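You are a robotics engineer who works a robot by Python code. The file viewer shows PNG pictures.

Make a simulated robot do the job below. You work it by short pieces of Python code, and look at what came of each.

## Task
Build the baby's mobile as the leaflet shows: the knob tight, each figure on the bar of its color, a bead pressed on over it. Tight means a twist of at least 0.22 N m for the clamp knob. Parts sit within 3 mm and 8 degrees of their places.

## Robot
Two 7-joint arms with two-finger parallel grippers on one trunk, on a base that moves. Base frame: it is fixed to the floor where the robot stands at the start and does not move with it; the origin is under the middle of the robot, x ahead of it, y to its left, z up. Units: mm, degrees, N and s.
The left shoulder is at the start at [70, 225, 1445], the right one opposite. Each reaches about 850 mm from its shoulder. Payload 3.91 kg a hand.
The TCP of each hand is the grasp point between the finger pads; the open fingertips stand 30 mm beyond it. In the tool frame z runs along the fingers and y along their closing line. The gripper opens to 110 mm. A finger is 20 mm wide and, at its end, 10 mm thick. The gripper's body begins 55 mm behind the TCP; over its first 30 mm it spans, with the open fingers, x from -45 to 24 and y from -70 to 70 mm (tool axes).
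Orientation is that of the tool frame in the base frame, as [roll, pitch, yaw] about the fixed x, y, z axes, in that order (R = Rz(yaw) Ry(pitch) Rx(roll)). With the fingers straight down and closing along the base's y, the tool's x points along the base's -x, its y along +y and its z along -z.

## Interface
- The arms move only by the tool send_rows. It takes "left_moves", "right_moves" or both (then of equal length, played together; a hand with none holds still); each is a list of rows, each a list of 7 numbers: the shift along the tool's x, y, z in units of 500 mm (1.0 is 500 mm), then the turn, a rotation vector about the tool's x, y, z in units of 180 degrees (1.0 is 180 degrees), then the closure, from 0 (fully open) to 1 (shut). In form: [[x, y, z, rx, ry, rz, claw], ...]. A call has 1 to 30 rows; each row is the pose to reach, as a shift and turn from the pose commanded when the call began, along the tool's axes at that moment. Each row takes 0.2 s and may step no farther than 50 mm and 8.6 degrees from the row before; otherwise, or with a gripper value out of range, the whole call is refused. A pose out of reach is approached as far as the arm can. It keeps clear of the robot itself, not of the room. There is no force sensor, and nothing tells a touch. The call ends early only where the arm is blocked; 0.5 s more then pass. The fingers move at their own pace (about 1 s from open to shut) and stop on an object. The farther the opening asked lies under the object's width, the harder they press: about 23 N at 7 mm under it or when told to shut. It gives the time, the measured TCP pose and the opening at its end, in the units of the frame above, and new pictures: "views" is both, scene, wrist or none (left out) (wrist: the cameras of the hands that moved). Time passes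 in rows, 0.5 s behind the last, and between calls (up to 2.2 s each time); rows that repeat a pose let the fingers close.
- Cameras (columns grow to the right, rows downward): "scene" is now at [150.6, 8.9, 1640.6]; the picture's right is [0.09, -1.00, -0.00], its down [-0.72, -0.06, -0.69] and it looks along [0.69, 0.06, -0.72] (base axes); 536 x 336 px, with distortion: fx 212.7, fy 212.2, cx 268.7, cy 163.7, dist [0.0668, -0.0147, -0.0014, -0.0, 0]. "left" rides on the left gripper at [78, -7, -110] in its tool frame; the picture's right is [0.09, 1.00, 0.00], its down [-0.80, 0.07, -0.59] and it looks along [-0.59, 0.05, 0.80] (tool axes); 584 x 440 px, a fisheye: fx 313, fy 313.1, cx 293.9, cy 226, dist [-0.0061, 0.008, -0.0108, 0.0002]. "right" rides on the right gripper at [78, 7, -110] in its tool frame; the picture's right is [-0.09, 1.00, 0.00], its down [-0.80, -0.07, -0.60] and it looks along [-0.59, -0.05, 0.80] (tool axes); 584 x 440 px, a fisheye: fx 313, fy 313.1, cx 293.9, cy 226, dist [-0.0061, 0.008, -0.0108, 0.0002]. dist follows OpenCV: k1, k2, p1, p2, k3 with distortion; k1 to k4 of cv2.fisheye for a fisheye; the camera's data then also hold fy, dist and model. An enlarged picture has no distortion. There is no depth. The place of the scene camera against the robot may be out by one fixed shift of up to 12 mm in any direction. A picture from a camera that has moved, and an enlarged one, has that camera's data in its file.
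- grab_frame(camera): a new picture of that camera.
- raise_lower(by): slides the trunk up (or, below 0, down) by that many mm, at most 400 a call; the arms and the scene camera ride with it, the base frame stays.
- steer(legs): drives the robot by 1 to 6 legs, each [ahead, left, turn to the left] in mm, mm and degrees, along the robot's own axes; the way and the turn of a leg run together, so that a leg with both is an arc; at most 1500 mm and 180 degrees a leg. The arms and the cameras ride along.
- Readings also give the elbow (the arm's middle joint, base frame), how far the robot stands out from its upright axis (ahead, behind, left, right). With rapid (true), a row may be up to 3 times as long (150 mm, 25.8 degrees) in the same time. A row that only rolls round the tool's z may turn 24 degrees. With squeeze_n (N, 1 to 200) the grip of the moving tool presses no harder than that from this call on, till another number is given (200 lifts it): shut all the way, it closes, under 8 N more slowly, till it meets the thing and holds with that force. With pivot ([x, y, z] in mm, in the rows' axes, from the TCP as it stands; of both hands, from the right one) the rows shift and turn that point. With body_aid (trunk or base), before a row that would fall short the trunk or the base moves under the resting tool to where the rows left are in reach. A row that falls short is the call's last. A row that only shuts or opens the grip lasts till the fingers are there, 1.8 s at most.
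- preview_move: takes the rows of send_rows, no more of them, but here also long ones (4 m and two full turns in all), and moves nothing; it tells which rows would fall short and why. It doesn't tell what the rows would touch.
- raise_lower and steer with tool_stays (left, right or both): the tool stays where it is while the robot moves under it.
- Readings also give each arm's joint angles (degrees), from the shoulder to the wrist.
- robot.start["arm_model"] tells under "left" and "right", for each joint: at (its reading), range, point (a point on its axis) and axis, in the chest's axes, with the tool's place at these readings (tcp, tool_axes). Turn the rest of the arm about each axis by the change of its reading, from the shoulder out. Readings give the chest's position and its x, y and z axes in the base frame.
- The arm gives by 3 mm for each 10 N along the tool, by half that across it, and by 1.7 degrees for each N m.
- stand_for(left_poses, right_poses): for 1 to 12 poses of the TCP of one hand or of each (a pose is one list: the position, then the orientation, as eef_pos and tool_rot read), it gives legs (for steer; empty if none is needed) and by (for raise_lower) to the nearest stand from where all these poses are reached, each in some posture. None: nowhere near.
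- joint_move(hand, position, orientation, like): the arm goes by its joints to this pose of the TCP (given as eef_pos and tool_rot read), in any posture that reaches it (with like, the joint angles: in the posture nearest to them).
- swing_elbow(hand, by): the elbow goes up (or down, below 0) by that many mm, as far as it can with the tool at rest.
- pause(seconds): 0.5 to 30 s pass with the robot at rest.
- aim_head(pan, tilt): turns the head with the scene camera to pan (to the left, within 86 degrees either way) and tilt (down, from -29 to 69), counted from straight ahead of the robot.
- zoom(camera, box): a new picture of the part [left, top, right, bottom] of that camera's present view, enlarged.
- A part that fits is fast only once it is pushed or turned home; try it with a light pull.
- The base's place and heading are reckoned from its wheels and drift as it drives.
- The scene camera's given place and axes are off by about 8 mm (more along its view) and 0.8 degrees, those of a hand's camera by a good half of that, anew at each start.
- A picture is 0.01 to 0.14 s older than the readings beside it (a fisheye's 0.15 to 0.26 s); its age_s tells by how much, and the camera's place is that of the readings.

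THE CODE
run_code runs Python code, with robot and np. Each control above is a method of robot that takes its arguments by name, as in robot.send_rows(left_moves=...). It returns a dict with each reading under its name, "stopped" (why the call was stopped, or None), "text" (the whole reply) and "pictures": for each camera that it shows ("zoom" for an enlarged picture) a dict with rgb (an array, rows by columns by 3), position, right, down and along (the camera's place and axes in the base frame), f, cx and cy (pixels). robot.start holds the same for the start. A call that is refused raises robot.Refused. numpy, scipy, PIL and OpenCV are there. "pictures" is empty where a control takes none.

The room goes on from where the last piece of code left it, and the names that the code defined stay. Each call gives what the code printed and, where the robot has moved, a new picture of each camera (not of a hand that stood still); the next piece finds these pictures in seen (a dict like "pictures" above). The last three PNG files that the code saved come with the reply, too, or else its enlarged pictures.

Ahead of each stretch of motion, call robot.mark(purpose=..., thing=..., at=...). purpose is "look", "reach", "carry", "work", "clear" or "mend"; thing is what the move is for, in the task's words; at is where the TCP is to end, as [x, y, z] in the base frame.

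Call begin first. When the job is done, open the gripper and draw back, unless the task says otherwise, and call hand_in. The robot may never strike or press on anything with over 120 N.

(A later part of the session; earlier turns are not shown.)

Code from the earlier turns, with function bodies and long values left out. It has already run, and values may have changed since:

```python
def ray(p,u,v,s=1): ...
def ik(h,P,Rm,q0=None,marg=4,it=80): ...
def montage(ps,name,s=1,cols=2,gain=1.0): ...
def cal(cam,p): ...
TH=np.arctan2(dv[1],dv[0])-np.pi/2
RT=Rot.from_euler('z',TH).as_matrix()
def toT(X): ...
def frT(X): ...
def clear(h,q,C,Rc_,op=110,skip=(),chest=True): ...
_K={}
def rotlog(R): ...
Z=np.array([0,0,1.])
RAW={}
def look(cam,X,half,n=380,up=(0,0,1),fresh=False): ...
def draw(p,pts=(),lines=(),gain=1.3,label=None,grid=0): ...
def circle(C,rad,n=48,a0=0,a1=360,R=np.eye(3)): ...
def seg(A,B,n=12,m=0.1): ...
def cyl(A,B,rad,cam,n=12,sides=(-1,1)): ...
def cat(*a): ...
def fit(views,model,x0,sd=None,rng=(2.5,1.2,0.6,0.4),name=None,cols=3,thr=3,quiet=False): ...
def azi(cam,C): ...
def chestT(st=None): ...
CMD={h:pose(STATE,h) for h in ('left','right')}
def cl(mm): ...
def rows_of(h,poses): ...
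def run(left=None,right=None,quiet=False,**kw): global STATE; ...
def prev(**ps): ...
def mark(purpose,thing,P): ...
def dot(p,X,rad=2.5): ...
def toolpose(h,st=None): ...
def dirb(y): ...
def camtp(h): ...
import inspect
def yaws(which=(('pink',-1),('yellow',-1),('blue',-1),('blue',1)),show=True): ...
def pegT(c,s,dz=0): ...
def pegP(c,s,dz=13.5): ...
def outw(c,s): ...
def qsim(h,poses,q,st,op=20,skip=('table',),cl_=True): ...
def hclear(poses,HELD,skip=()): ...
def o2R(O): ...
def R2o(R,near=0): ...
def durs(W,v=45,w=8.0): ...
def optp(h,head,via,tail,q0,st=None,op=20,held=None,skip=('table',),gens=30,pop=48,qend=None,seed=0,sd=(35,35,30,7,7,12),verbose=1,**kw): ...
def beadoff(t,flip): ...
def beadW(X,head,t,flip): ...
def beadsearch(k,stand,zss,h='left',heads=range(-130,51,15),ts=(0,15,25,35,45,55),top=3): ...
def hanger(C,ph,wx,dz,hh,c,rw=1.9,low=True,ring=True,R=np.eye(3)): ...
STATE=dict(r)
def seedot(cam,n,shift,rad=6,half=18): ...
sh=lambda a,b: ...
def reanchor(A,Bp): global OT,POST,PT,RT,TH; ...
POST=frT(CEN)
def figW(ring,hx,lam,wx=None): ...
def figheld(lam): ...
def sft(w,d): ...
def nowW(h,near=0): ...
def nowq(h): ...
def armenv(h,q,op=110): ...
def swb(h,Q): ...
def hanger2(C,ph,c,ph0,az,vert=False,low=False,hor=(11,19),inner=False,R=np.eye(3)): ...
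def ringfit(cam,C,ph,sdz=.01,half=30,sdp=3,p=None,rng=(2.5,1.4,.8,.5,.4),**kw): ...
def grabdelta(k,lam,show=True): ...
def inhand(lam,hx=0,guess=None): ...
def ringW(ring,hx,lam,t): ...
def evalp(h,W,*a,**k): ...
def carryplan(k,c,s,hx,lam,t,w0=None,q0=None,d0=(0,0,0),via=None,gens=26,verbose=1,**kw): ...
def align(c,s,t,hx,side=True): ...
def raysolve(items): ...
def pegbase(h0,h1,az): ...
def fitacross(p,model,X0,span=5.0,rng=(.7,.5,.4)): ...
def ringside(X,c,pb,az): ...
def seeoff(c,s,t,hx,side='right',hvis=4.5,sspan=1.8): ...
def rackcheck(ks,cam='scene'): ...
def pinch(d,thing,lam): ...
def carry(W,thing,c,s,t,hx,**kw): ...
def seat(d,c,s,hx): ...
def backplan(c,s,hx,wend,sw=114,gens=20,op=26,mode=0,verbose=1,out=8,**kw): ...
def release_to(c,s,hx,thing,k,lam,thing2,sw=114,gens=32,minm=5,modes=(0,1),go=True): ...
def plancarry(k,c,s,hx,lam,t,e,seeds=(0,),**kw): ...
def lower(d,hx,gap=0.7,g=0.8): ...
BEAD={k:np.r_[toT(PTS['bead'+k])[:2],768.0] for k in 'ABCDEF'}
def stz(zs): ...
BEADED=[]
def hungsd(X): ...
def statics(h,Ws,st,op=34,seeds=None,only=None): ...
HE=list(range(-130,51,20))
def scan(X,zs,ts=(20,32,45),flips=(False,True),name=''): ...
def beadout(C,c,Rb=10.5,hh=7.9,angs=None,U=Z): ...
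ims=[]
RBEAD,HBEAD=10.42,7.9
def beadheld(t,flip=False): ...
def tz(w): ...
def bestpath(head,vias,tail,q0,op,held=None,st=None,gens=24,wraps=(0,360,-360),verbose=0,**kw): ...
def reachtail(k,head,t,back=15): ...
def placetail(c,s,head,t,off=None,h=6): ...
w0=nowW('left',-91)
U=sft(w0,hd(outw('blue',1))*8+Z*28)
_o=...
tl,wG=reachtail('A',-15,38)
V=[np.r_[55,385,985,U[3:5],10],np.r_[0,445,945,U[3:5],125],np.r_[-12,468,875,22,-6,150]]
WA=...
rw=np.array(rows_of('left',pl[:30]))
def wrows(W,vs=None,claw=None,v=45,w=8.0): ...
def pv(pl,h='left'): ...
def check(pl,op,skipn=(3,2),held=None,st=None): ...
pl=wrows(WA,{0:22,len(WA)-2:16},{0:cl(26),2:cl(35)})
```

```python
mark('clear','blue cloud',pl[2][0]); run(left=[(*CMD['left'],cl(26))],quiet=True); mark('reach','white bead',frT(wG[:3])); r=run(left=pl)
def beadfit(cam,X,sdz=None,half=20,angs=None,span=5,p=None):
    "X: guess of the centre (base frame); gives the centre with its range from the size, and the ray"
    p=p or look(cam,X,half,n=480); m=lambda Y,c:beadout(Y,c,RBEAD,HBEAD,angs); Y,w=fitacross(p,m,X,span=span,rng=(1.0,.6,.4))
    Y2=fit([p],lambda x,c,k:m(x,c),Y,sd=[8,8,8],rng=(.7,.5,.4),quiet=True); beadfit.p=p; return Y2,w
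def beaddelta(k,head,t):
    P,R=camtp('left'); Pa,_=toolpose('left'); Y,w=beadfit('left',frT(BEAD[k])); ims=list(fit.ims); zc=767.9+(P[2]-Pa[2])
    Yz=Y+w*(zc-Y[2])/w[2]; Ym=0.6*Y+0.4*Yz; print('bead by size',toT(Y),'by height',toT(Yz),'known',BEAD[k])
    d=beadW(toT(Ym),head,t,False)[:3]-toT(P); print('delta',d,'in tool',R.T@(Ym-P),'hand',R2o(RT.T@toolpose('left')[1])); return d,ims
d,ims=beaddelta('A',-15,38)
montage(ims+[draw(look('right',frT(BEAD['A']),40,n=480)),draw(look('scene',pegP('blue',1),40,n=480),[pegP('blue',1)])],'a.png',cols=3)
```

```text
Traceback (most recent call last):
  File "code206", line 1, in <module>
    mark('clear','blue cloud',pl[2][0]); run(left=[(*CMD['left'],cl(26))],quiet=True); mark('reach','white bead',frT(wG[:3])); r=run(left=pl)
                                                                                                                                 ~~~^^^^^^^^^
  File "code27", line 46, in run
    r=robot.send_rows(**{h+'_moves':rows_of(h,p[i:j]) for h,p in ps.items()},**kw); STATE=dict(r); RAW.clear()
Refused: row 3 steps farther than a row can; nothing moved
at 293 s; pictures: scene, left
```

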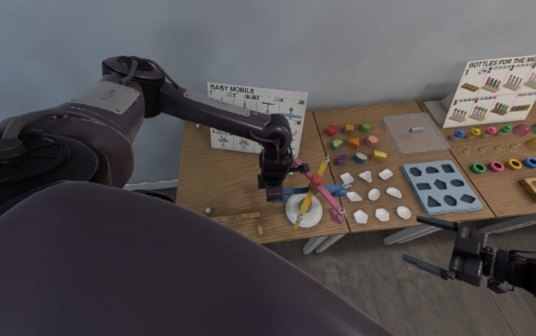

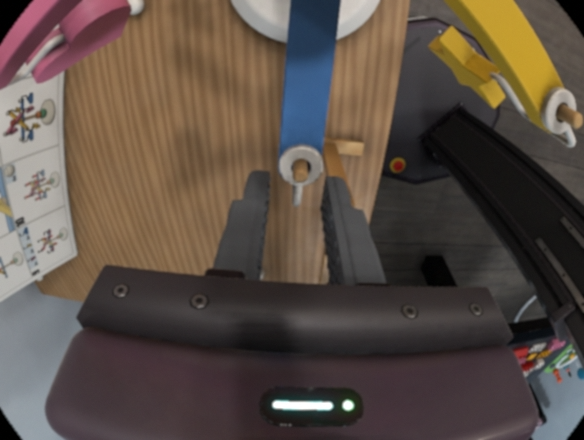

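```python
WA2=np.r_[WA[:2],[sft(WA[1],[-12,24,4])+np.r_[0,0,0,0,0,8]],WA[2:]]
pl=wrows(WA2,{0:22,1:28,len(WA2)-2:14},{0:cl(26),3:cl(35)}); ok=check(pl,35) and pv(pl); assert ok
mark('reach','white bead',frT(wG[:3])); r=run(left=pl,rapid=True)
def beadfit(cam,X,sdz=None,half=20,angs=None,span=5,p=None):
    "X: guess of the centre (base frame); gives the centre with its range from the size, and the ray"
    p=p or look(cam,X,half,n=480); m=lambda Y,c:beadout(Y,c,RBEAD,HBEAD,angs); Y,w=fitacross(p,m,X,span=span,rng=(1.0,.6,.4))
    Y2=fit([p],lambda x,c,k:m(x,c),Y,sd=[8,8,8],rng=(.7,.5,.4),quiet=True); beadfit.p=p; return Y2,w
def beaddelta(k,head,t):
    P,R=camtp('left'); Pa,_=toolpose('left'); Y,w=beadfit('left',frT(BEAD[k])); ims=list(fit.ims); zc=767.9+(P[2]-Pa[2])
    Yz=Y+w*(zc-Y[2])/w[2]; Ym=0.6*Y+0.4*Yz; print('bead by size',toT(Y),'by height',toT(Yz),'known',BEAD[k])
    d=beadW(toT(Ym),head,t,False)[:3]-toT(P); print('delta',d,'in tool',R.T@(Ym-P),'hand',R2o(RT.T@toolpose('left')[1])); return d,ims
d,ims=beaddelta('A',-15,38)
montage(ims+[draw(look('right',frT(BEAD['A']),40,n=480)),draw(look('scene',pegP('blue',1),40,n=480),[pegP('blue',1)])],'a.png',cols=3)
```

```text
rows 25 err 0.3 margin 13 clear (30, 'table', 'hand', 22) q [   5.   40. -105.   83.   63.  -51.   80.]
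every row is in reach
t 298.6 stopped None chest z 1445.0
  left T [ 20.39 467.02 808.  ] err [0.06 1.01 3.69] [ 0.16  0.48 -0.59] open 35.6 q [   6.   42. -107.   85.   64.  -51.   79.] sw 89
bead by size [ 39.12 461.99 766.83] by height [ 37.71 462.32 767.59] known [ 37.07 461.59 768.  ]
delta [  7.55  -3.14 -17.53] in tool [ 9.05 -1.03 43.88] hand [ 36.25  -9.89 164.25]
at 299 s; pictures: scene, left, a.png
```

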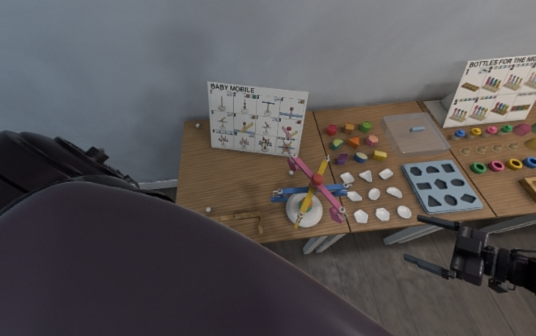

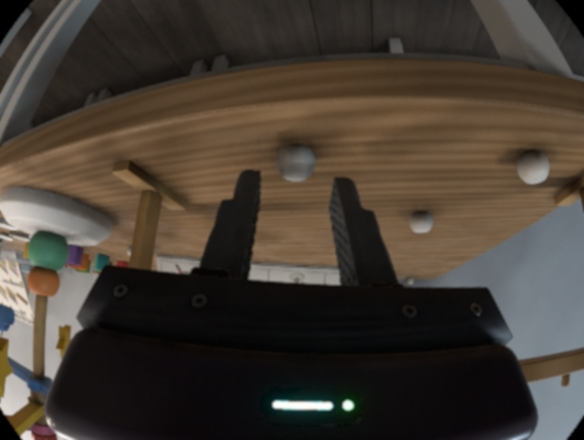

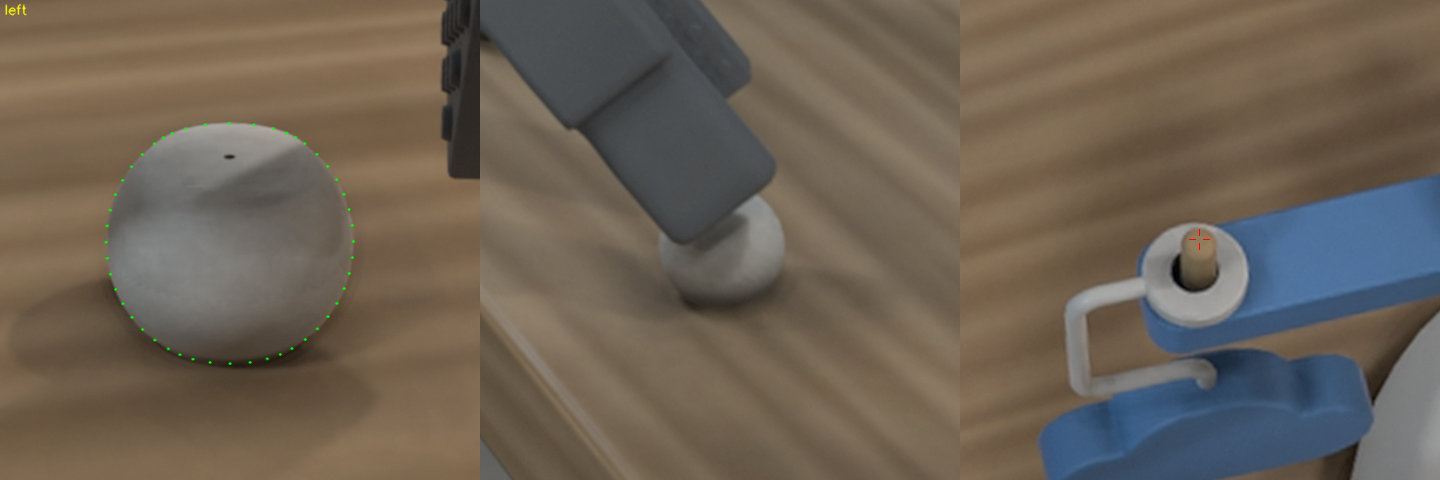

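```python
def beadin(t0,show=True):
    P,R=camtp('left'); angs=np.r_[np.arange(25,156,7.5),np.arange(200,341,7.5)]; Y,w=beadfit('left',P+R@t0,angs=angs,span=3.5); p=beadfit.p; tb=R.T@(Y-P); pc=cal('left',p)
    u,v,s=dot(p,Y+Z*7.85,3.5); o,dv=ray(pc,u,v); dv=dv/np.linalg.norm(dv); b=(Y-o)@dv; disc=7.85**2-(np.linalg.norm(Y-o)**2-b*b); Dn=o+dv*(b-np.sqrt(max(disc,0))); ax=RT.T@(Dn-Y)/np.linalg.norm(Dn-Y)
    print('bead in tool',tb,'T',toT(Y),'axis lean deg',np.degrees(ax[:2]),'dot',round(s),'open',STATE['left_opening']); return tb,fit.ims[0]
def takebead(d,t):
    w0=nowW('left',165); wg=sft(w0,d); mark('reach','white bead',frT(wg[:3]))
    pl=wrows([w0,sft(w0,np.array(d)*[0.85,0.85,0.7]),wg],{0:9,1:4},cl(35)); pl+=[(*pl[-1][:2],1.0)]
    r=run(left=pl); tb,im=beadin(beadoff(t,False)); return tb,im
tb,im=takebead([7.2,-3.0,-17.3],38)
montage([im,draw(look('right',frT(BEAD['A']),30,n=480))],'a.png')
```

```text
t 301.0 stopped None chest z 1445.0
  left T [ 31.13 464.53 790.5 ] err [2.65 3.48 3.49] [ 0.13  0.58 -0.39] open 19.9 q [   6.   40. -106.   81.   59.  -51.   84.] sw 90
bead in tool [ 5.34 -0.06 23.97] T [ 39.35 462.9  767.64] axis lean deg [ 0.82 -1.  ] dot 41 open 19.9
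at 301 s; pictures: scene, left, a.png
```

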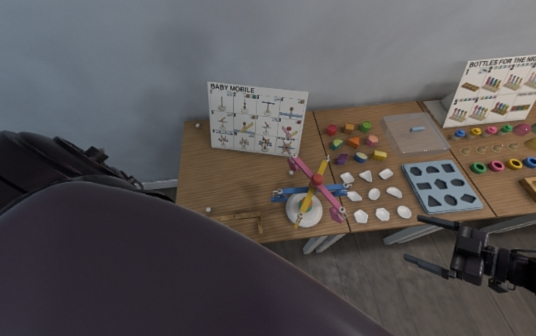

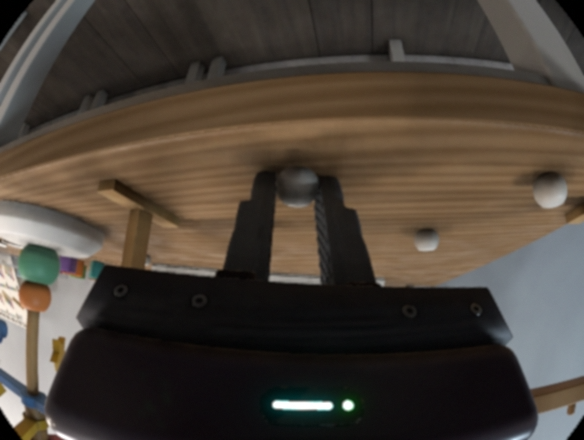

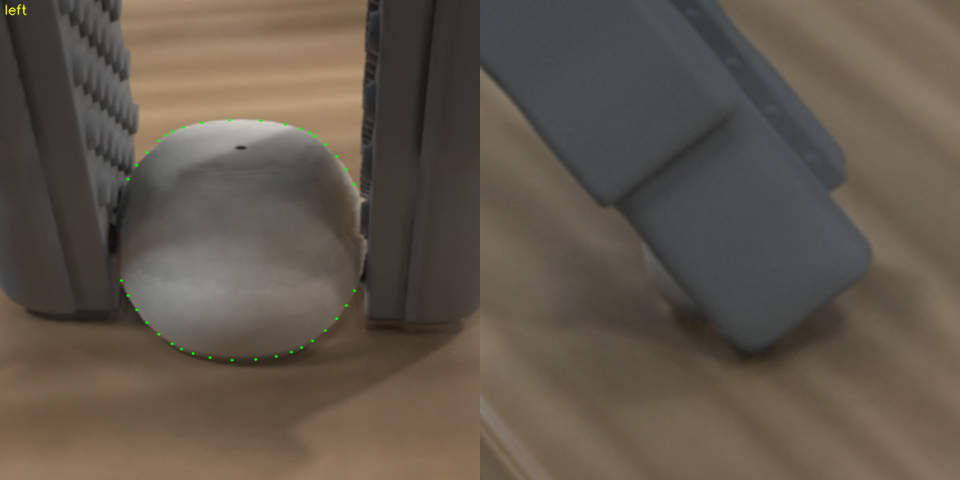

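```python
def carrybead(c,s,head,t,tb,vias,lift=None,gens=26,go=True,h=6.5,**kw):
    w0=nowW('left',165); L=sft(w0,-tz(w0)*18+Z*14 if lift is None else lift)
    W,q=bestpath([w0,L],vias,placetail(c,s,head,t,tb,h-1.2),nowq('left'),21,beadheld(t),gens=gens,**kw); print(np.round(W))
    pl=wrows(W,{0:22,len(W)-2:11},1.0); ok=check(pl,21,(2,3)) and pv(pl); print('held',hclear(pl[2:-3],beadheld(t)))
    if go: assert ok; mark('carry','white bead',pl[-1][0]-Z*16); run(left=pl)
    return pl
pl=carrybead('yellow',-1,-90,38,tb,[[-20,450,920],[0,370,1020],[20,300,1070]])
def ringmodel(X,c,az,pb,far=False,inner=False):
    "X: middle of the ring's underside; real size 18 x 4.1 with small bevels"
    parts=[]
    for dz,a0,a1 in [(0.25,-70,70)]+([(3.85,100,260)] if far else []):
        ang=az+np.linspace(a0,a1,20); k=np.abs((ang-pb+180)%360-180)>22; P,T=circle(X+Z*dz,8.9,20,az+a0,az+a1); parts.append((P[k],T[k]))
    return cat(*parts)
def seebead(c,s,tb,side='right',pegz=(5,11),pegtop=True,name='a.png',sspan=2.0):
    P,R=camtp('left'); Pa,_=toolpose('left'); Cg=P+R@tb; Xg=pegP(c,s,0)+Z*(P[2]-Pa[2]); items=[]; ims=[]
    for cam in ('left',side):
        if cam is None: continue
        p=look(cam,(Cg+Xg)/2+Z*2,25,n=500); pos=cal(cam,p)['position']; az=azi(pos,Cg)
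        angs=np.r_[np.arange(25,156,7.5),np.arange(200,341,7.5)]; mb=lambda Y,c_:beadout(Y,c_,RBEAD,HBEAD,angs)
        m=lambda X,c_:cat(cyl(X+Z*pegz[0],X+Z*pegz[1],2.95,c_,10),*([circle(X+Z*13.9,2.2,9,az+120,az+240),cyl(X+Z*12,X+Z*13,2.95,c_,2)] if pegtop else []))
        Xp,w2=fitacross(p,m,Xg,span=4.5)
        Cb,w=fitacross(p,mb,Cg if cam=='left' else Xp+items[0][1],span=2 if cam=='left' else sspan); w=(w+w2)/np.linalg.norm(w+w2)
        items.append((w,Cb-Xp,1.0)); ims.append(draw(p,lines=[mb(Cb,pos)[0],m(Xp,pos)[0]],label=cam)); print(' ',cam,'bead-peg',RT.T@(Cb-Xp),'peg seen off',RT.T@(Xp-Xg))
    d=RT.T@raysolve(items); print('bead centre - peg base',d,'gap to peg top',round(d[2]-HBEAD-14,2),'res',[float(np.round(np.linalg.norm(np.cross(w,RT@d-x)),2)) for w,x,k in items]); montage(ims,name); return d
tb,im=beadin(tb); d=seebead('yellow',-1,tb)
```

```text
wrap 0  cost 20.9 rows 12 err 0.0 marg 13 chest 61 env 25 yellow@5.0 q [ 48.  62. -97. 130. -15. -37.  66.] sw 92
[[  27.  463.  787.   37.  -10.  165.]
 [  16.  466.  815.   37.  -10.  165.]
 [  -5.  420.  893.   20.  -20.  143.]
 [   4.  360.  963.    8.  -28.  120.]
 [  36.  273. 1067.   -0.  -36.   96.]
 [  16.  242. 1070.    0.  -38.   90.]
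 [  16.  234. 1048.    0.  -38.   90.]]
rows 16 err 0.3 margin 9 clear (32, 'beam', 'hand', 6) q [ 48.  62. -97. 130. -15. -37.  66.]
every row is in reach
held (29, 'yellow', 10)
t 305.1 stopped None chest z 1444.7
  left T [  18.14  236.17 1048.4 ] err [0.93 3.15 0.83] [-0.03  0.56 -0.4 ] open 19.9 q [ 48.  62. -96. 130. -16. -37.  67.] sw 92
bead in tool [ 5.46 -0.07 23.87] T [  17.74  225.97 1026.04] axis lean deg [  5.44 -18.56] dot 116 open 19.9
  left bead-peg [ 1.96  2.65 27.45] peg seen off [ 0.3  -0.28  0.47]
  right bead-peg [ 1.72  2.74 26.47] peg seen off [ 0.2  -0.11 -0.03]
bead centre - peg base [ 1.71  2.07 26.79] gap to peg top 4.89 res [0.42, 0.42]
at 305 s; pictures: scene, left, a.png
```

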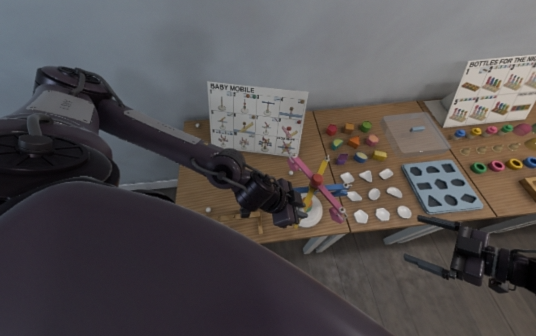

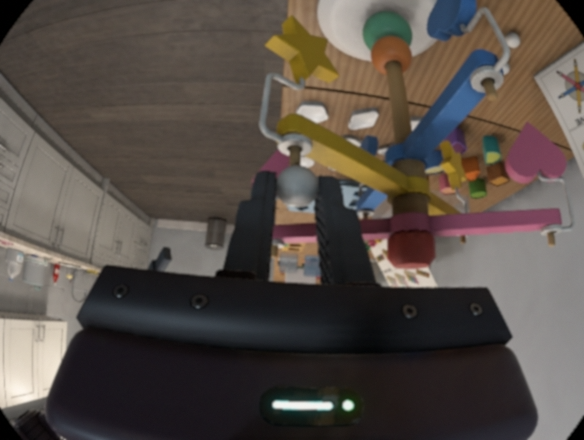

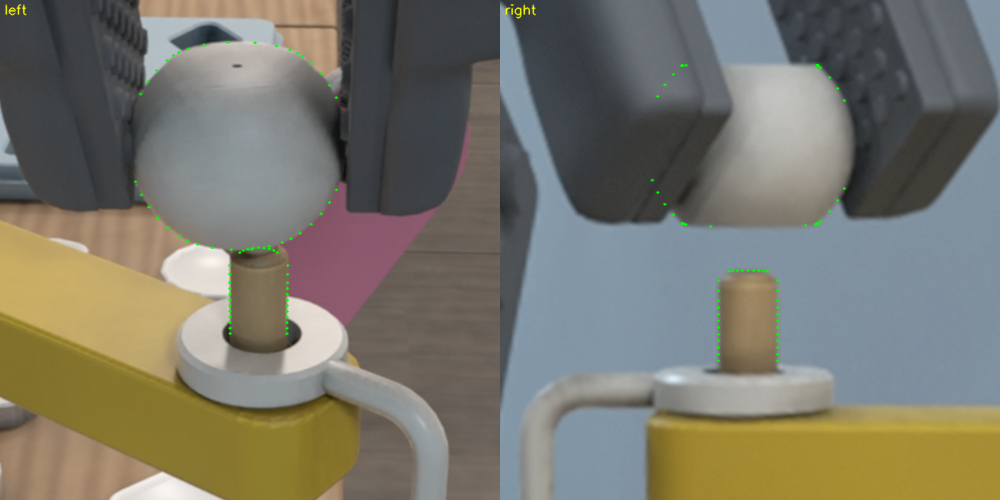

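```python
def seebead(c,s,tb,side='right',pegz=(5.5,10),top=False,name='a.png',sspan=3.0,prior=None):
    P,R=camtp('left'); Pa,_=toolpose('left'); Cg=P+R@tb; Xg=pegP(c,s,0)+Z*(P[2]-Pa[2]); A=[]; b=[]; ims=[]; rel=[]
    for cam in ('left',side):
        if cam is None: continue
        p=look(cam,(Cg+Xg)/2+Z*2,25,n=500); pos=cal(cam,p)['position']; az=azi(pos,Cg); tp=top or cam!='left'
        angs=np.r_[np.arange(15,166,7.5),np.arange(195,346,7.5)]; mb=lambda Y,c_:beadout(Y,c_,RBEAD,HBEAD,angs)
        m=lambda X,c_:cat(cyl(X+Z*pegz[0],X+Z*(12.5 if tp else pegz[1]),2.95,c_,10),*([circle(X+Z*13.9,2.2,9,az+120,az+240)] if tp else []))
        Xp,w2=fitacross(p,m,Xg,span=4.0)
        if not tp: u=np.cross(w2,Z); u/=np.linalg.norm(u); Xp=Xg+u*((Xp-Xg)@u)
        Cb,w=fitacross(p,mb,Cg if cam=='left' else Xp+rel[0],span=2 if cam=='left' else sspan); w=(w+w2)/np.linalg.norm(w+w2); u=np.cross(w,Z); u/=np.linalg.norm(u); v=np.cross(w,u)
        rel.append(Cb-Xp); A+=[u/0.1,v/(0.15 if tp else 1.0)]; b+=[u@rel[-1]/0.1,v@rel[-1]/(0.15 if tp else 1.0)]
        ims.append(draw(p,lines=[mb(Cb,pos)[0],m(Xp,pos)[0]],label=cam)); print(' ',cam,'bead-peg',RT.T@(Cb-Xp),'peg seen off',RT.T@(Xp-Xg),'view',round(az+180-np.degrees(TH)))
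    A=np.r_[A,np.eye(3)/2.0]; b=np.r_[b,rel[0]/2.0]; x=np.linalg.lstsq(A,b,rcond=None)[0]; d=RT.T@x; sd=np.sqrt(np.diag(RT.T@np.linalg.inv(A.T@A)@RT))
    print('bead centre - peg base',d,'sd',sd,'gap to peg top',round(d[2]-HBEAD-14,2),'res',(A@x-b)[:4]); montage(ims,name); return d
d=seebead('yellow',-1,tb)
assert np.linalg.norm(d-[2.0,3.25,26.4])<0.9
def hover(d,gap=2.2,g=0.9):
    w0=nowW('left',90); dz=max(d[2]-HBEAD-14-gap,0); run(left=wrows([w0,sft(w0,np.r_[-d[:2]*g,-dz])],{0:3.5},1.0)+[(frT(w0[:3]+np.r_[-d[:2]*g,-dz]),CMD['left'][1],1.0)][:0])
hover(d); d=seebead('yellow',-1,tb)
```

```text
left bead-peg [ 1.98  2.36 27.92] peg seen off [0.29 0.01 0.  ] view 273
  right bead-peg [ 1.6   2.52 26.47] peg seen off [ 0.2  -0.11 -0.02] view 61
bead centre - peg base [ 1.93  3.09 26.47] sd [0.09 0.25 0.15] gap to peg top 4.57 res [ 0.18  1.62  0.2  -0.27]
t 306.1 stopped None chest z 1444.7
  left T [  14.93  232.69 1046.4 ] err [0.14 1.73 1.2 ] [-0.03  0.56 -0.4 ] open 19.9 q [ 47.  62. -96. 130. -16. -38.  67.] sw 92
  left bead-peg [-0.62 -0.94 26.19] peg seen off [-1.46 -0.1   0.  ] view 273
  right bead-peg [-1.57 -0.47 25.04] peg seen off [ 0.   -0.04 -0.35] view 61
bead centre - peg base [-0.76  0.95 24.97] sd [0.09 0.25 0.15] gap to peg top 3.07 res [ 0.25  1.96  0.28 -0.31]
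at 306 s; pictures: scene, left, a.png
```

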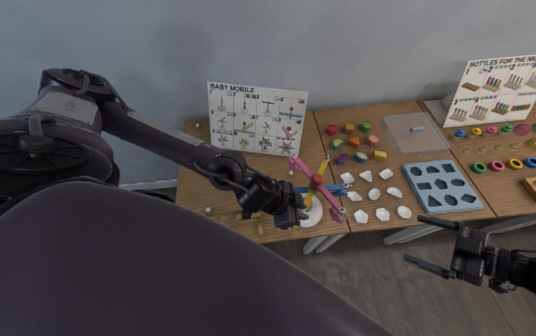

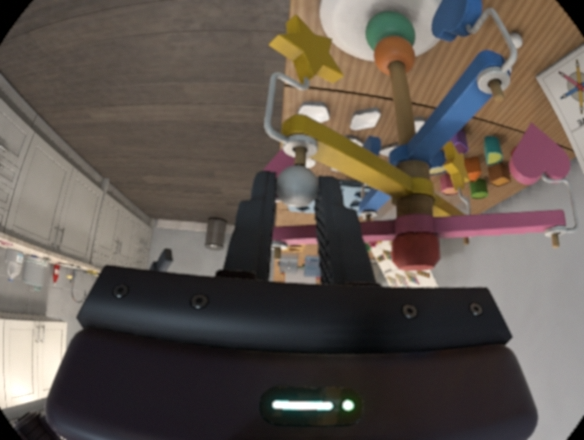

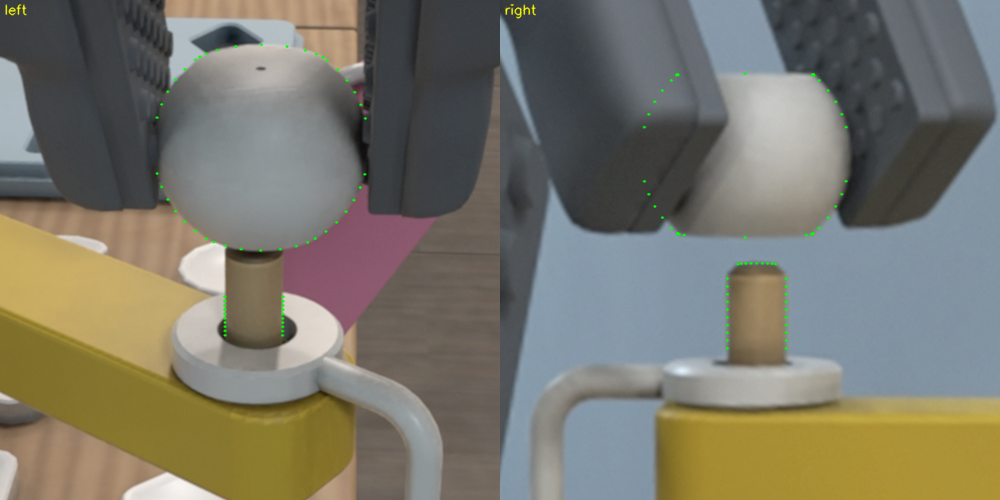

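```python
def push(dz,dxy=(0,0),v=2.0,**kw):
    w0=nowW('left',90); W=[w0]+([sft(w0,np.r_[dxy,-min(1.2,dz*0.3)])] if np.any(dxy) else [])+[sft(w0,np.r_[dxy,-(dz-0.2)]),sft(w0,np.r_[dxy,-dz])]
    vs={i:v for i in range(len(W)-1)}; vs[len(W)-2]=0.3; return run(left=wrows(W,vs,1.0),**kw)
mark('work','press the bead on its peg',CMD['left'][0]-Z*13)
push(4.6,(0.15,-0.45))
def sideview(c,s,name='a.png',cams=('left','right')):
    X=pegP(c,s,11); ps=[look(cam,X,25,n=500) for cam in cams]; montage([draw(p) for p in ps],name); return ps
tb2,im=beadin(tb); d=seebead('yellow',-1,tb2,pegz=(5.5,9))
```

```text
t 307.1 stopped None chest z 1444.7
  left T [  14.4   231.59 1043.  ] err [-0.04  0.81  2.4 ] [-0.11  0.5  -0.2 ] open 19.9 q [ 47.  61. -96. 129. -15. -38.  66.] sw 92
bead in tool [ 5.59 -0.08 23.61] T [  14.2   223.18 1021.32] axis lean deg [  6.5  -18.47] dot 116 open 19.9
  left bead-peg [-2.02 -0.44 22.98] peg seen off [0.73 0.04 0.  ] view 273
  right bead-peg [-2.23 -0.35 22.61] peg seen off [ 0.12 -0.13 -0.62] view 61
bead centre - peg base [-2.05 -0.03 22.6 ] sd [0.09 0.25 0.15] gap to peg top 0.7 res [ 0.06  0.53  0.07 -0.08]
at 307 s; pictures: scene, left, a.png
```

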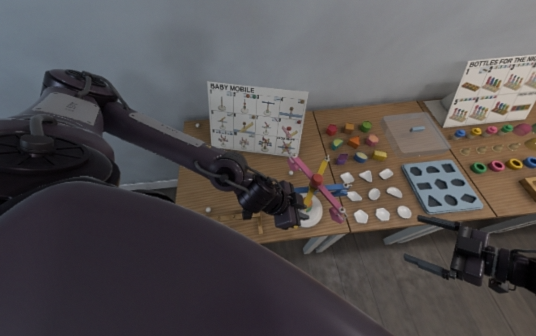

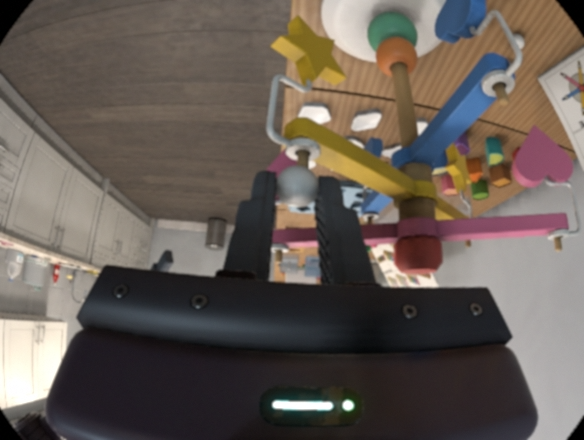

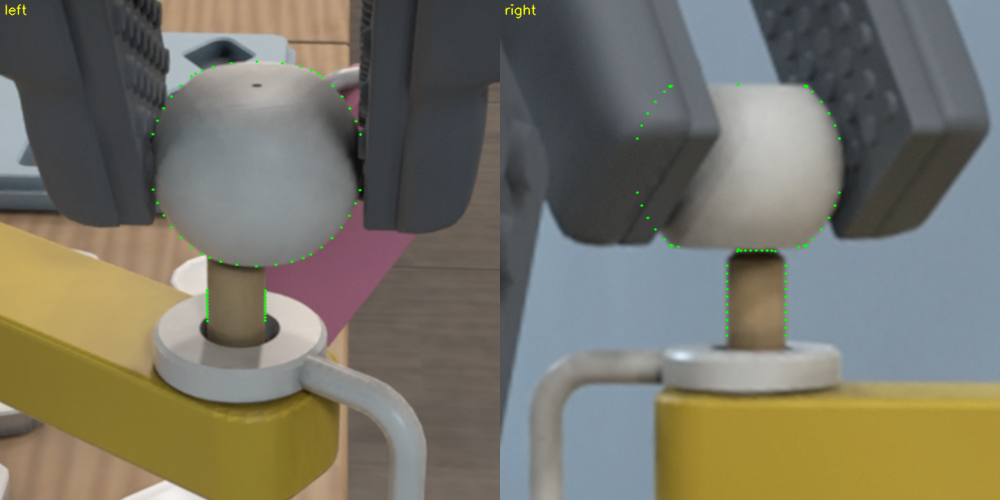

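```python
w0=nowW('left',90); run(left=wrows([w0,sft(w0,[2.2,0,0]),sft(w0,[2.4,0,0])],{0:1.2,1:0.25},1.0))
tb2,im=beadin(tb); d=seebead('yellow',-1,tb2,pegz=(5.5,9))
```

```text
t 307.9 stopped None chest z 1444.7
  left T [  17.12  232.48 1041.7 ] err [-0.3   1.72  1.1 ] [ 0.01  0.68 -0.46] open 19.9 q [ 47.  61. -96. 129. -15. -37.  66.] sw 92
bead in tool [ 5.55 -0.12 23.71] T [  16.69  222.79 1019.35] axis lean deg [  4.29 -18.64] dot 118 open 19.9
  left bead-peg [ 1.07 -0.8  21.23] peg seen off [0.13 0.01 0.  ] view 273
  right bead-peg [ 0.35 -0.32 22.49] peg seen off [ 0.05 -0.26 -2.08] view 61
bead centre - peg base [ 0.99  0.85 22.38] sd [0.09 0.25 0.15] gap to peg top 0.48 res [ 0.04 -0.28  0.05  0.08]
at 308 s; pictures: scene, a.png
```

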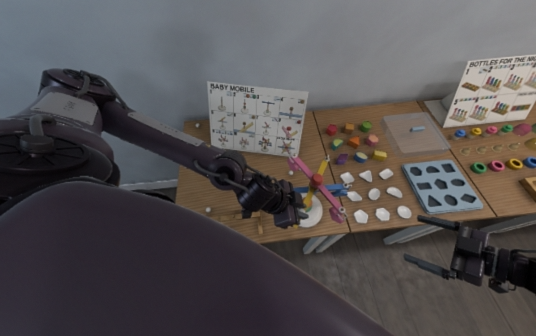

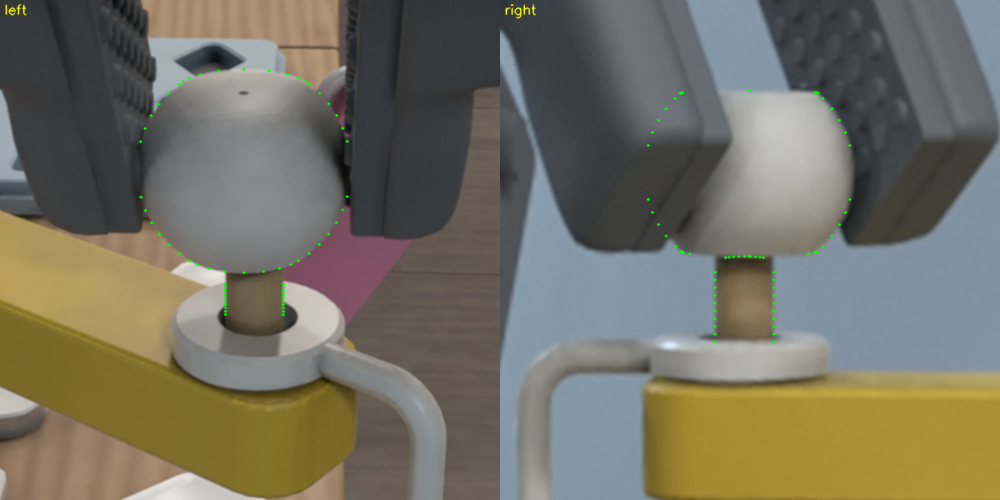

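```python
REF=dict(left=None,right=look('right',pegP('yellow',-1,-20),70,n=600),scene=look('scene',POST+Z*800,100,n=600))
push(8.6,(-0.7,-0.5),v=2.2)
def gapview(c,s,cam='right',name='a.png'):
    X=pegP(c,s,0); p=look(cam,X+Z*9,20,n=560); pos=cal(cam,p)['position']; az=azi(pos,X); pb=outw(c,s)+np.degrees(TH)
    mr=lambda Y,c_:cat(ringmodel(Y,c_,az,pb),*[seg(Y+Z*0.8+sg*9*np.cross(Z,dirb(az)),Y+Z*3.3+sg*9*np.cross(Z,dirb(az)),7,0) for sg in (-1,1) if sg*np.cross(Z,dirb(az))@dirb(pb)<0.9])
    Xr,w=fitacross(p,mr,X,span=3.5); angs=np.r_[np.arange(15,166,7.5),np.arange(195,346,7.5)]; mb=lambda Y,c_:beadout(Y,c_,RBEAD,HBEAD,angs)
    Cb,w=fitacross(p,mb,Xr+Z*14,span=4.0); dd=Cb-Xr; u=np.cross(w,Z); u/=np.linalg.norm(u); v=np.cross(w,u); h=(dd@v)/(Z@v)
    print(cam,'ring off',RT.T@(Xr-X),'bead side offset',round(dd@u,2),'gap bead-ring',round(h-HBEAD-4.1,2)); return draw(p,lines=[mr(Xr,pos)[0],mb(Cb,pos)[0]]),draw(p)
tb2,im=beadin(tb); montage([*gapview('yellow',-1),im,draw(look('left',pegP('yellow',-1,9),20,n=560))],'a.png')
```

```text
t 309.3 stopped None chest z 1444.7
  left T [  15.96  229.99 1032.8 ] err [ 0.48 -0.17  0.8 ] [ 0.35  0.54 -0.41] open 19.9 q [ 46.  60. -96. 128. -14. -37.  65.] sw 92
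bead in tool [ 5.08 -0.05 24.44] T [  16.38  221.3  1011.01] axis lean deg [-0.14 -1.02] dot 73 open 19.9
right ring off [-0.23  0.03 -0.9 ] bead side offset 1.21 gap bead-ring 1.13
at 309 s; pictures: scene, left, a.png
```

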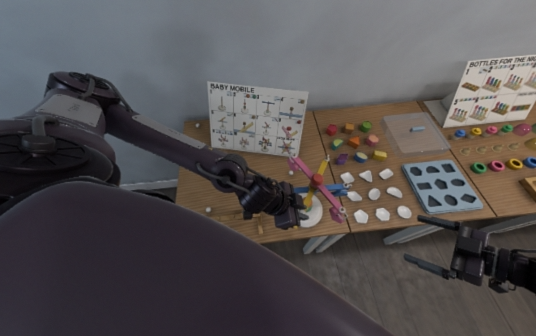

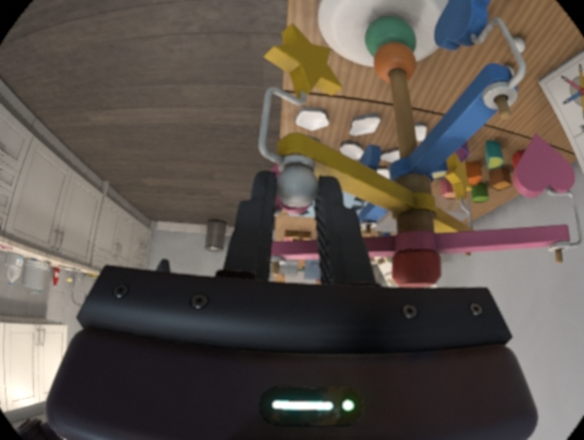

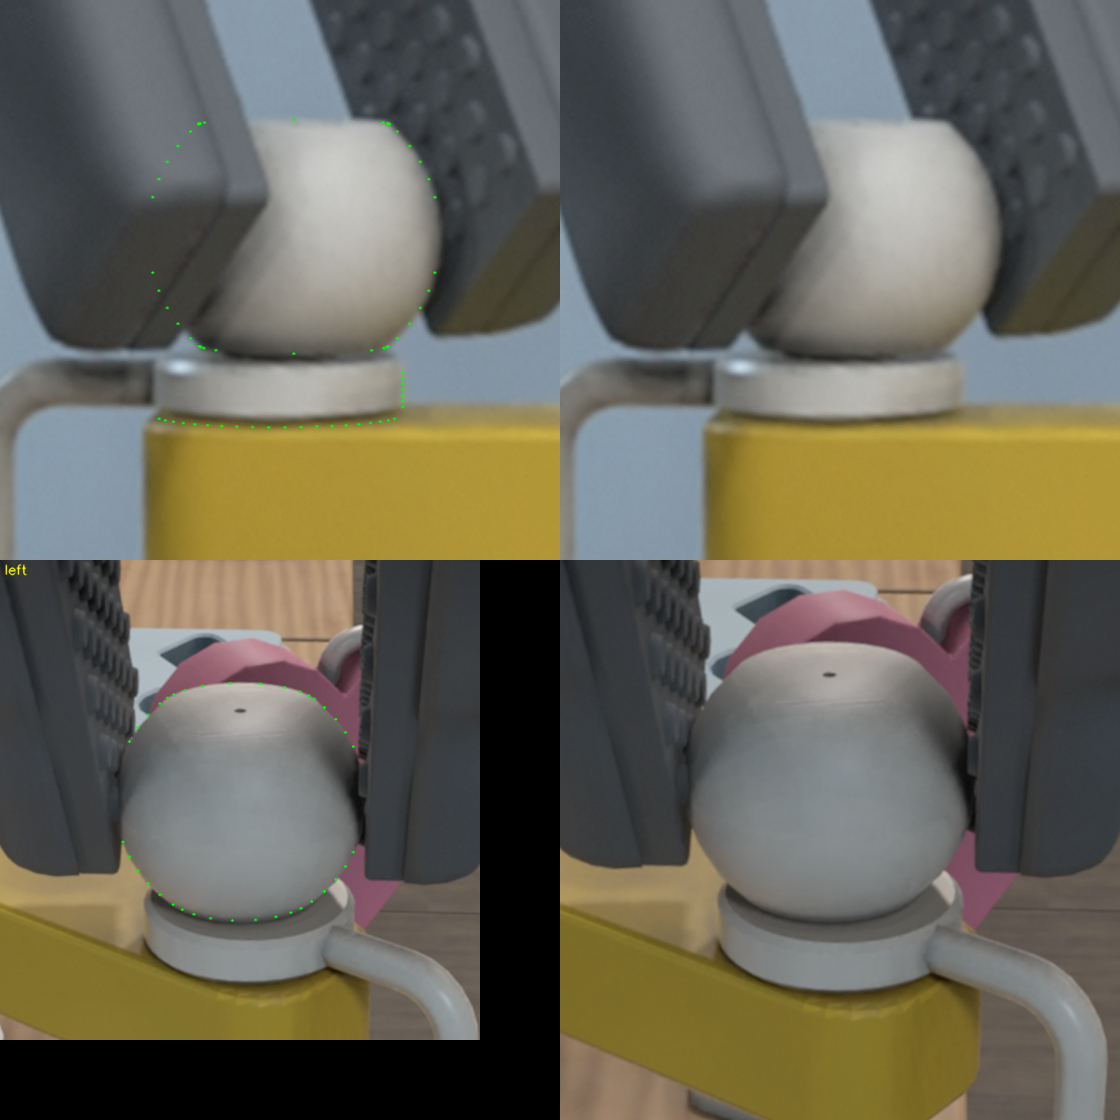

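```python
push(4.0,v=1.5)
tb2,im=beadin(tb); g=gapview('yellow',-1)
R2=dict(right=look('right',pegP('yellow',-1,-20),70,n=600),scene=look('scene',POST+Z*800,100,n=600))
montage([g[1],draw(look('left',pegP('yellow',-1,9),20,n=560)),draw(REF['right']),draw(R2['right'])],'a.png')
o=yaws(which=(('pink',-1),('pink',1),('yellow',1),('blue',-1),('blue',1)),show=False)
```

```text
t 310.4 stopped None chest z 1442.9
  left T [  15.21  231.87 1032.1 ] err [-1.22  0.93  4.1 ] [-0.01  0.19 -0.35] open 19.9 q [ 46.  60. -97. 128. -13. -37.  64.] sw 92
bead in tool [ 5.07 -0.01 24.35] T [  15.34  220.54 1011.64] axis lean deg [-0.37 -0.45] dot 68 open 19.9
right ring off [ 0.61 -0.    2.95] bead side offset -1.07 gap bead-ring -2.69
pink -1 [   7.98  109.71 1039.5 ] yaw 26.87 r 110.8
pink 1 [ 203.03  210.9  1039.5 ] yaw 27.98 r 109.0
yellow 1 [ 196.77   98.37 1011.7 ] yaw -34.32 r 108.9
blue -1 [103.19  50.73 983.9 ] yaw 88.1 r 109.1
blue 1 [110.43 268.83 983.9 ] yaw 88.1 r 109.1
centre [106.81 159.78 983.9 ]
at 310 s; pictures: scene, a.png
```

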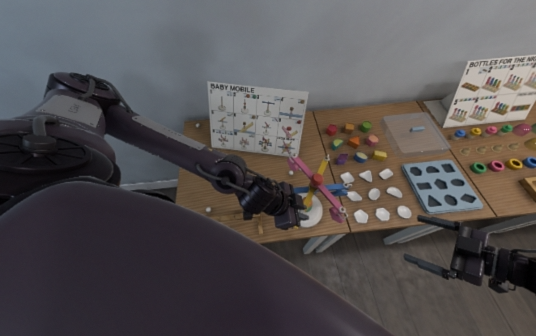

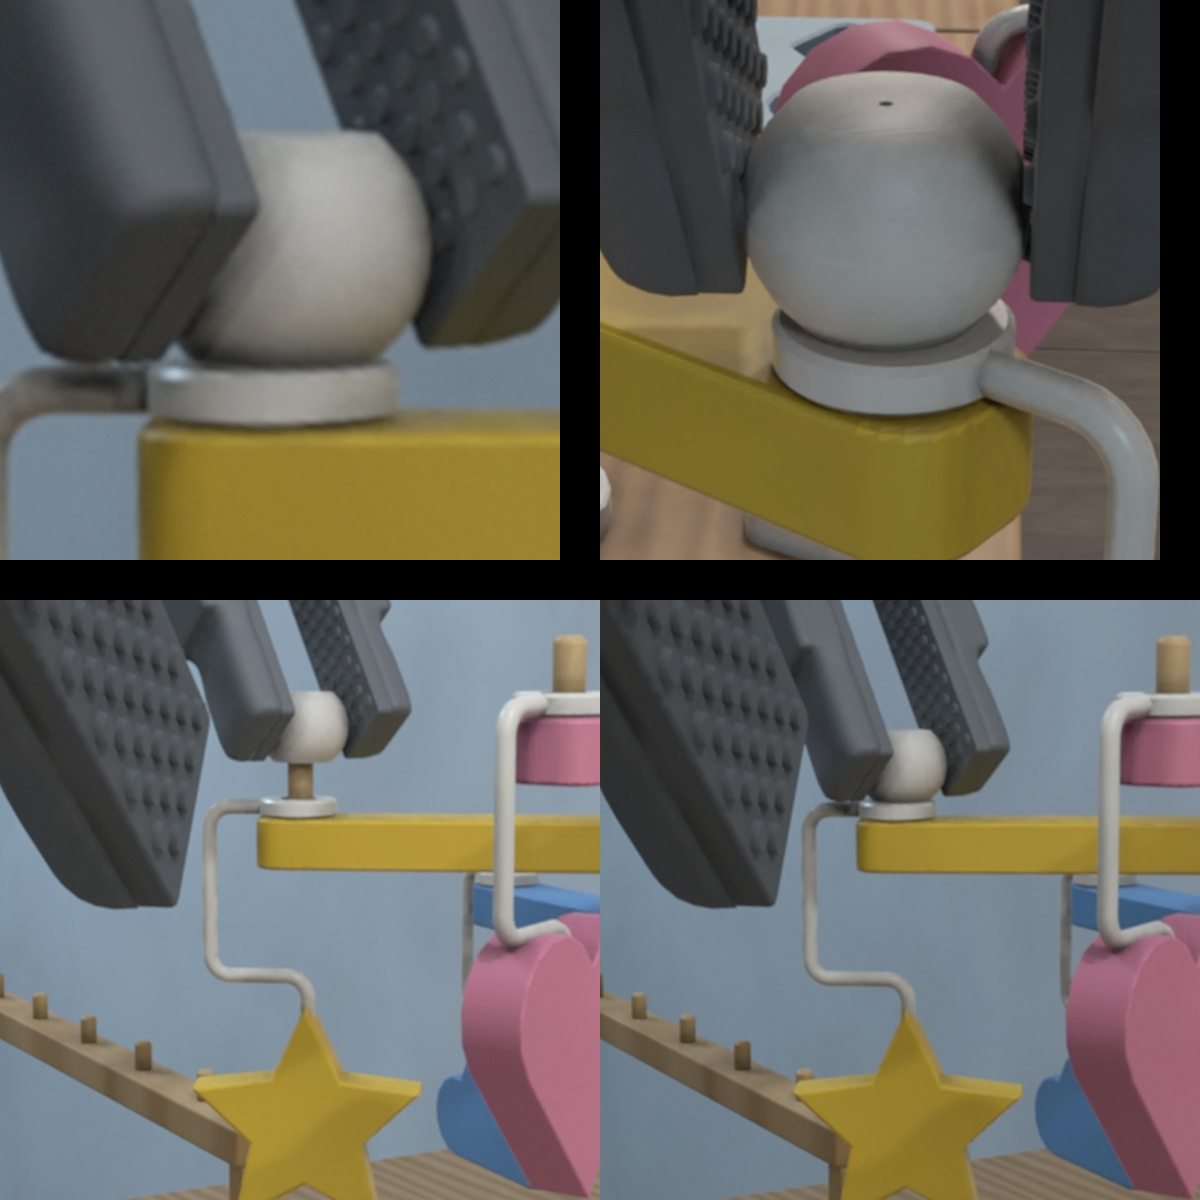

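```python
RAW.clear()
ps=sideview('yellow',-1,'a.png')
p=robot.grab_frame(camera='scene')['pictures']['scene']; montage([p],'b.png',s=2)
print(STATE['left_opening'], toT(toolpose('left')[0]), toT(CMD['left'][0]))
print(tb if 'tb' in globals() else None)
```

```text
19.9 [  15.26  231.66 1033.07] [  15.67  230.41 1028.  ]
[ 5.46 -0.07 23.87]
at 310 s; pictures: a.png, b.png
```

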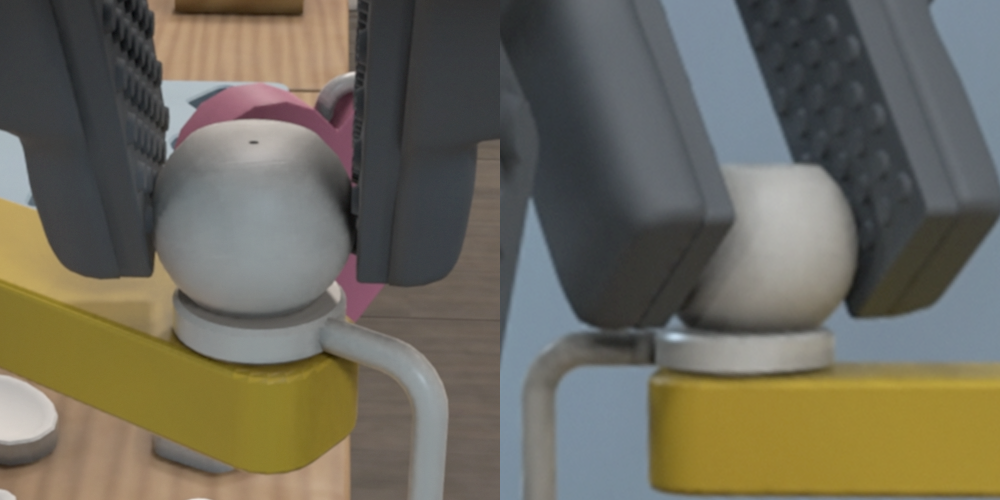

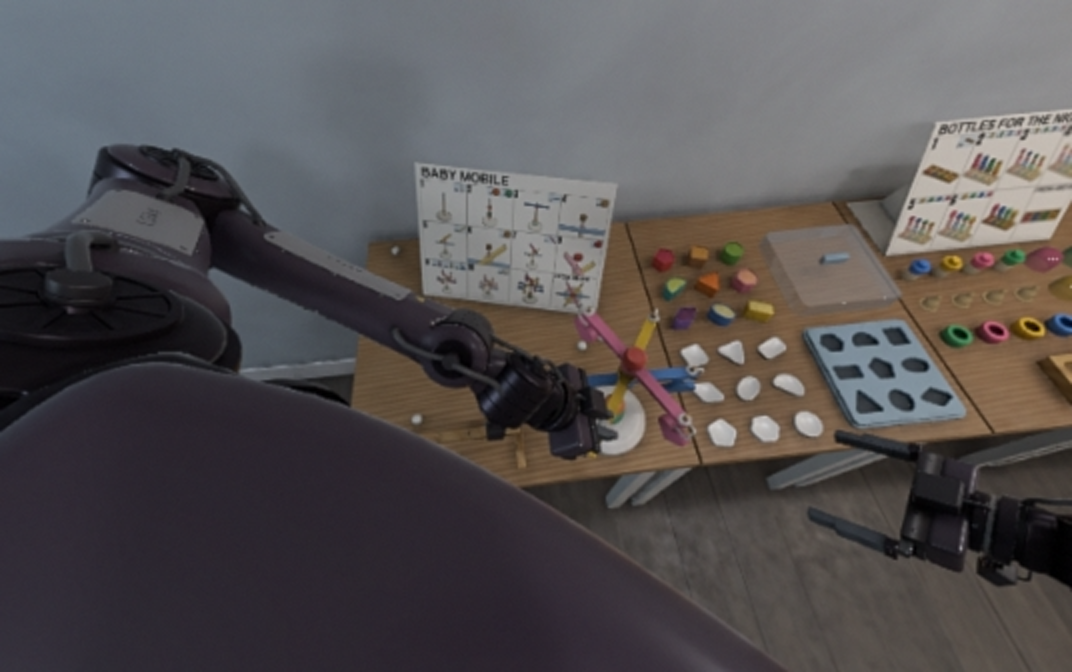

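```python
w0=nowW('left',90); mark('work','white bead',frT(w0[:3]+Z*9))
run(left=wrows([w0,sft(w0,Z*4.5)],{0:3},1.0)); print(toT(toolpose('left')[0]), STATE['left_opening'])
w0=nowW('left',90)
run(left=wrows([w0,sft(w0,Z*4.3),sft(w0,Z*4.5)],{0:1.5,1:0.3},1.0),squeeze_n=2); print(toT(toolpose('left')[0]), STATE['left_opening'])
ps=sideview('yellow',-1,'a.png')
```

```text
t 311.3 stopped None chest z 1443.8
  left T [  15.16  232.15 1033.6 ] err [-1.42  1.13  1.1 ] [ 0.32  0.42 -0.35] open 19.9 q [ 46.  60. -96. 128. -14. -37.  65.] sw 92
[  15.31  232.12 1034.04] 19.9
t 312.4 stopped None chest z 1443.9
  left T [  16.19  230.32 1038.1 ] err [0.48 0.23 1.1 ] [ 0.55  0.78 -0.37] open 20.7 q [ 47.  61. -96. 128. -16. -37.  66.] sw 92
[  16.72  231.37 1037.62] 20.7
at 312 s; pictures: scene, left, a.png
```

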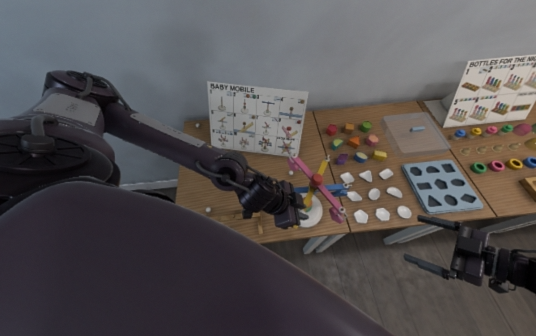

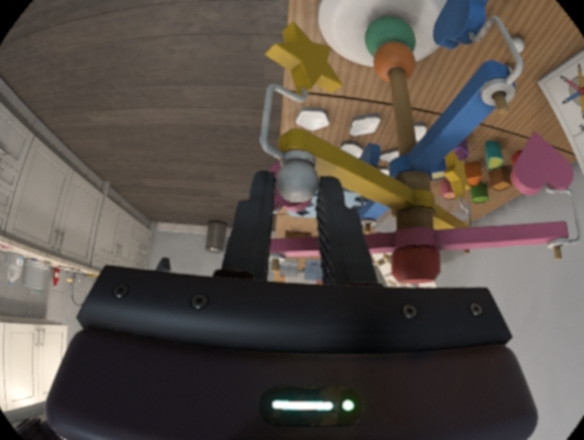

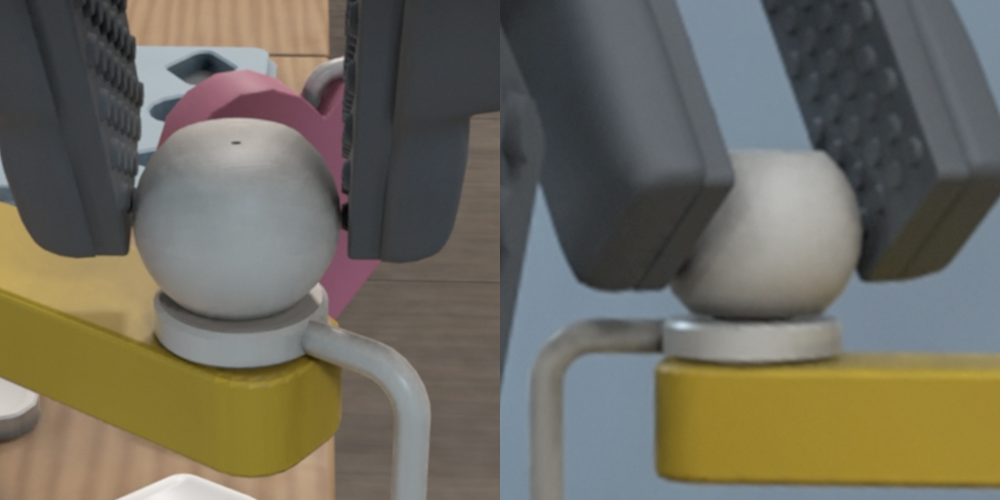

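```python
BEADED.append(('yellow',-1))
print(HE)
for c,s in (('blue',1),('blue',-1),('pink',-1),('pink',1),('yellow',1)): print(c,s,outw(c,s))
scan(BEAD['B'],1444,ts=(30,36,42,48),flips=(False,),name='B')
scan(pegT('blue',1,12),1444,ts=(30,36,42,48),flips=(False,),name='blue+')
```

```text
[-130, -110, -90, -70, -50, -30, -10, 10, 30, 50]
blue 1 88.43
blue -1 268.43
pink -1 206.57999999999998
pink 1 26.58
yellow 1 -35.0
B        1444  . . . . . . 3 3 2 . |  . . . . . 2 5 5 4 . |  . . . . . 4 6 7 5 2 |  . . . . . 5 6 4 7 4
blue+    1444  9 9 9 7 7 7 7 4 1 . |  9 9 9 7 7 6 5 3 . . |  9 9 9 7 7 5 3 3 . . |  9 9 9 8 8 5 1 1 . .
at 312 s; pictures: none, as the robot has not moved
```

```python
ims=[]
for c,s in (('blue',1),('blue',-1),('yellow',1),('pink',-1),('pink',1)):
    ims.append(draw(look('right',pegP(c,s,11),35,n=330),pts=[pegP(c,s,14)],label=f'{c}{s}'))
ims.append(draw(look('scene',pegP('blue',1,11),35,n=330),pts=[pegP('blue',1,14)]))
montage(ims,'a.png',cols=3)
print(toT(cal('scene',RAW['scene'])['position']), toT(cal('right',RAW['right'])['position']))
```

```text
[-168.02  346.45 1614.8 ] [-195.07 -161.46 1041.76]
at 312 s; pictures: a.png
```

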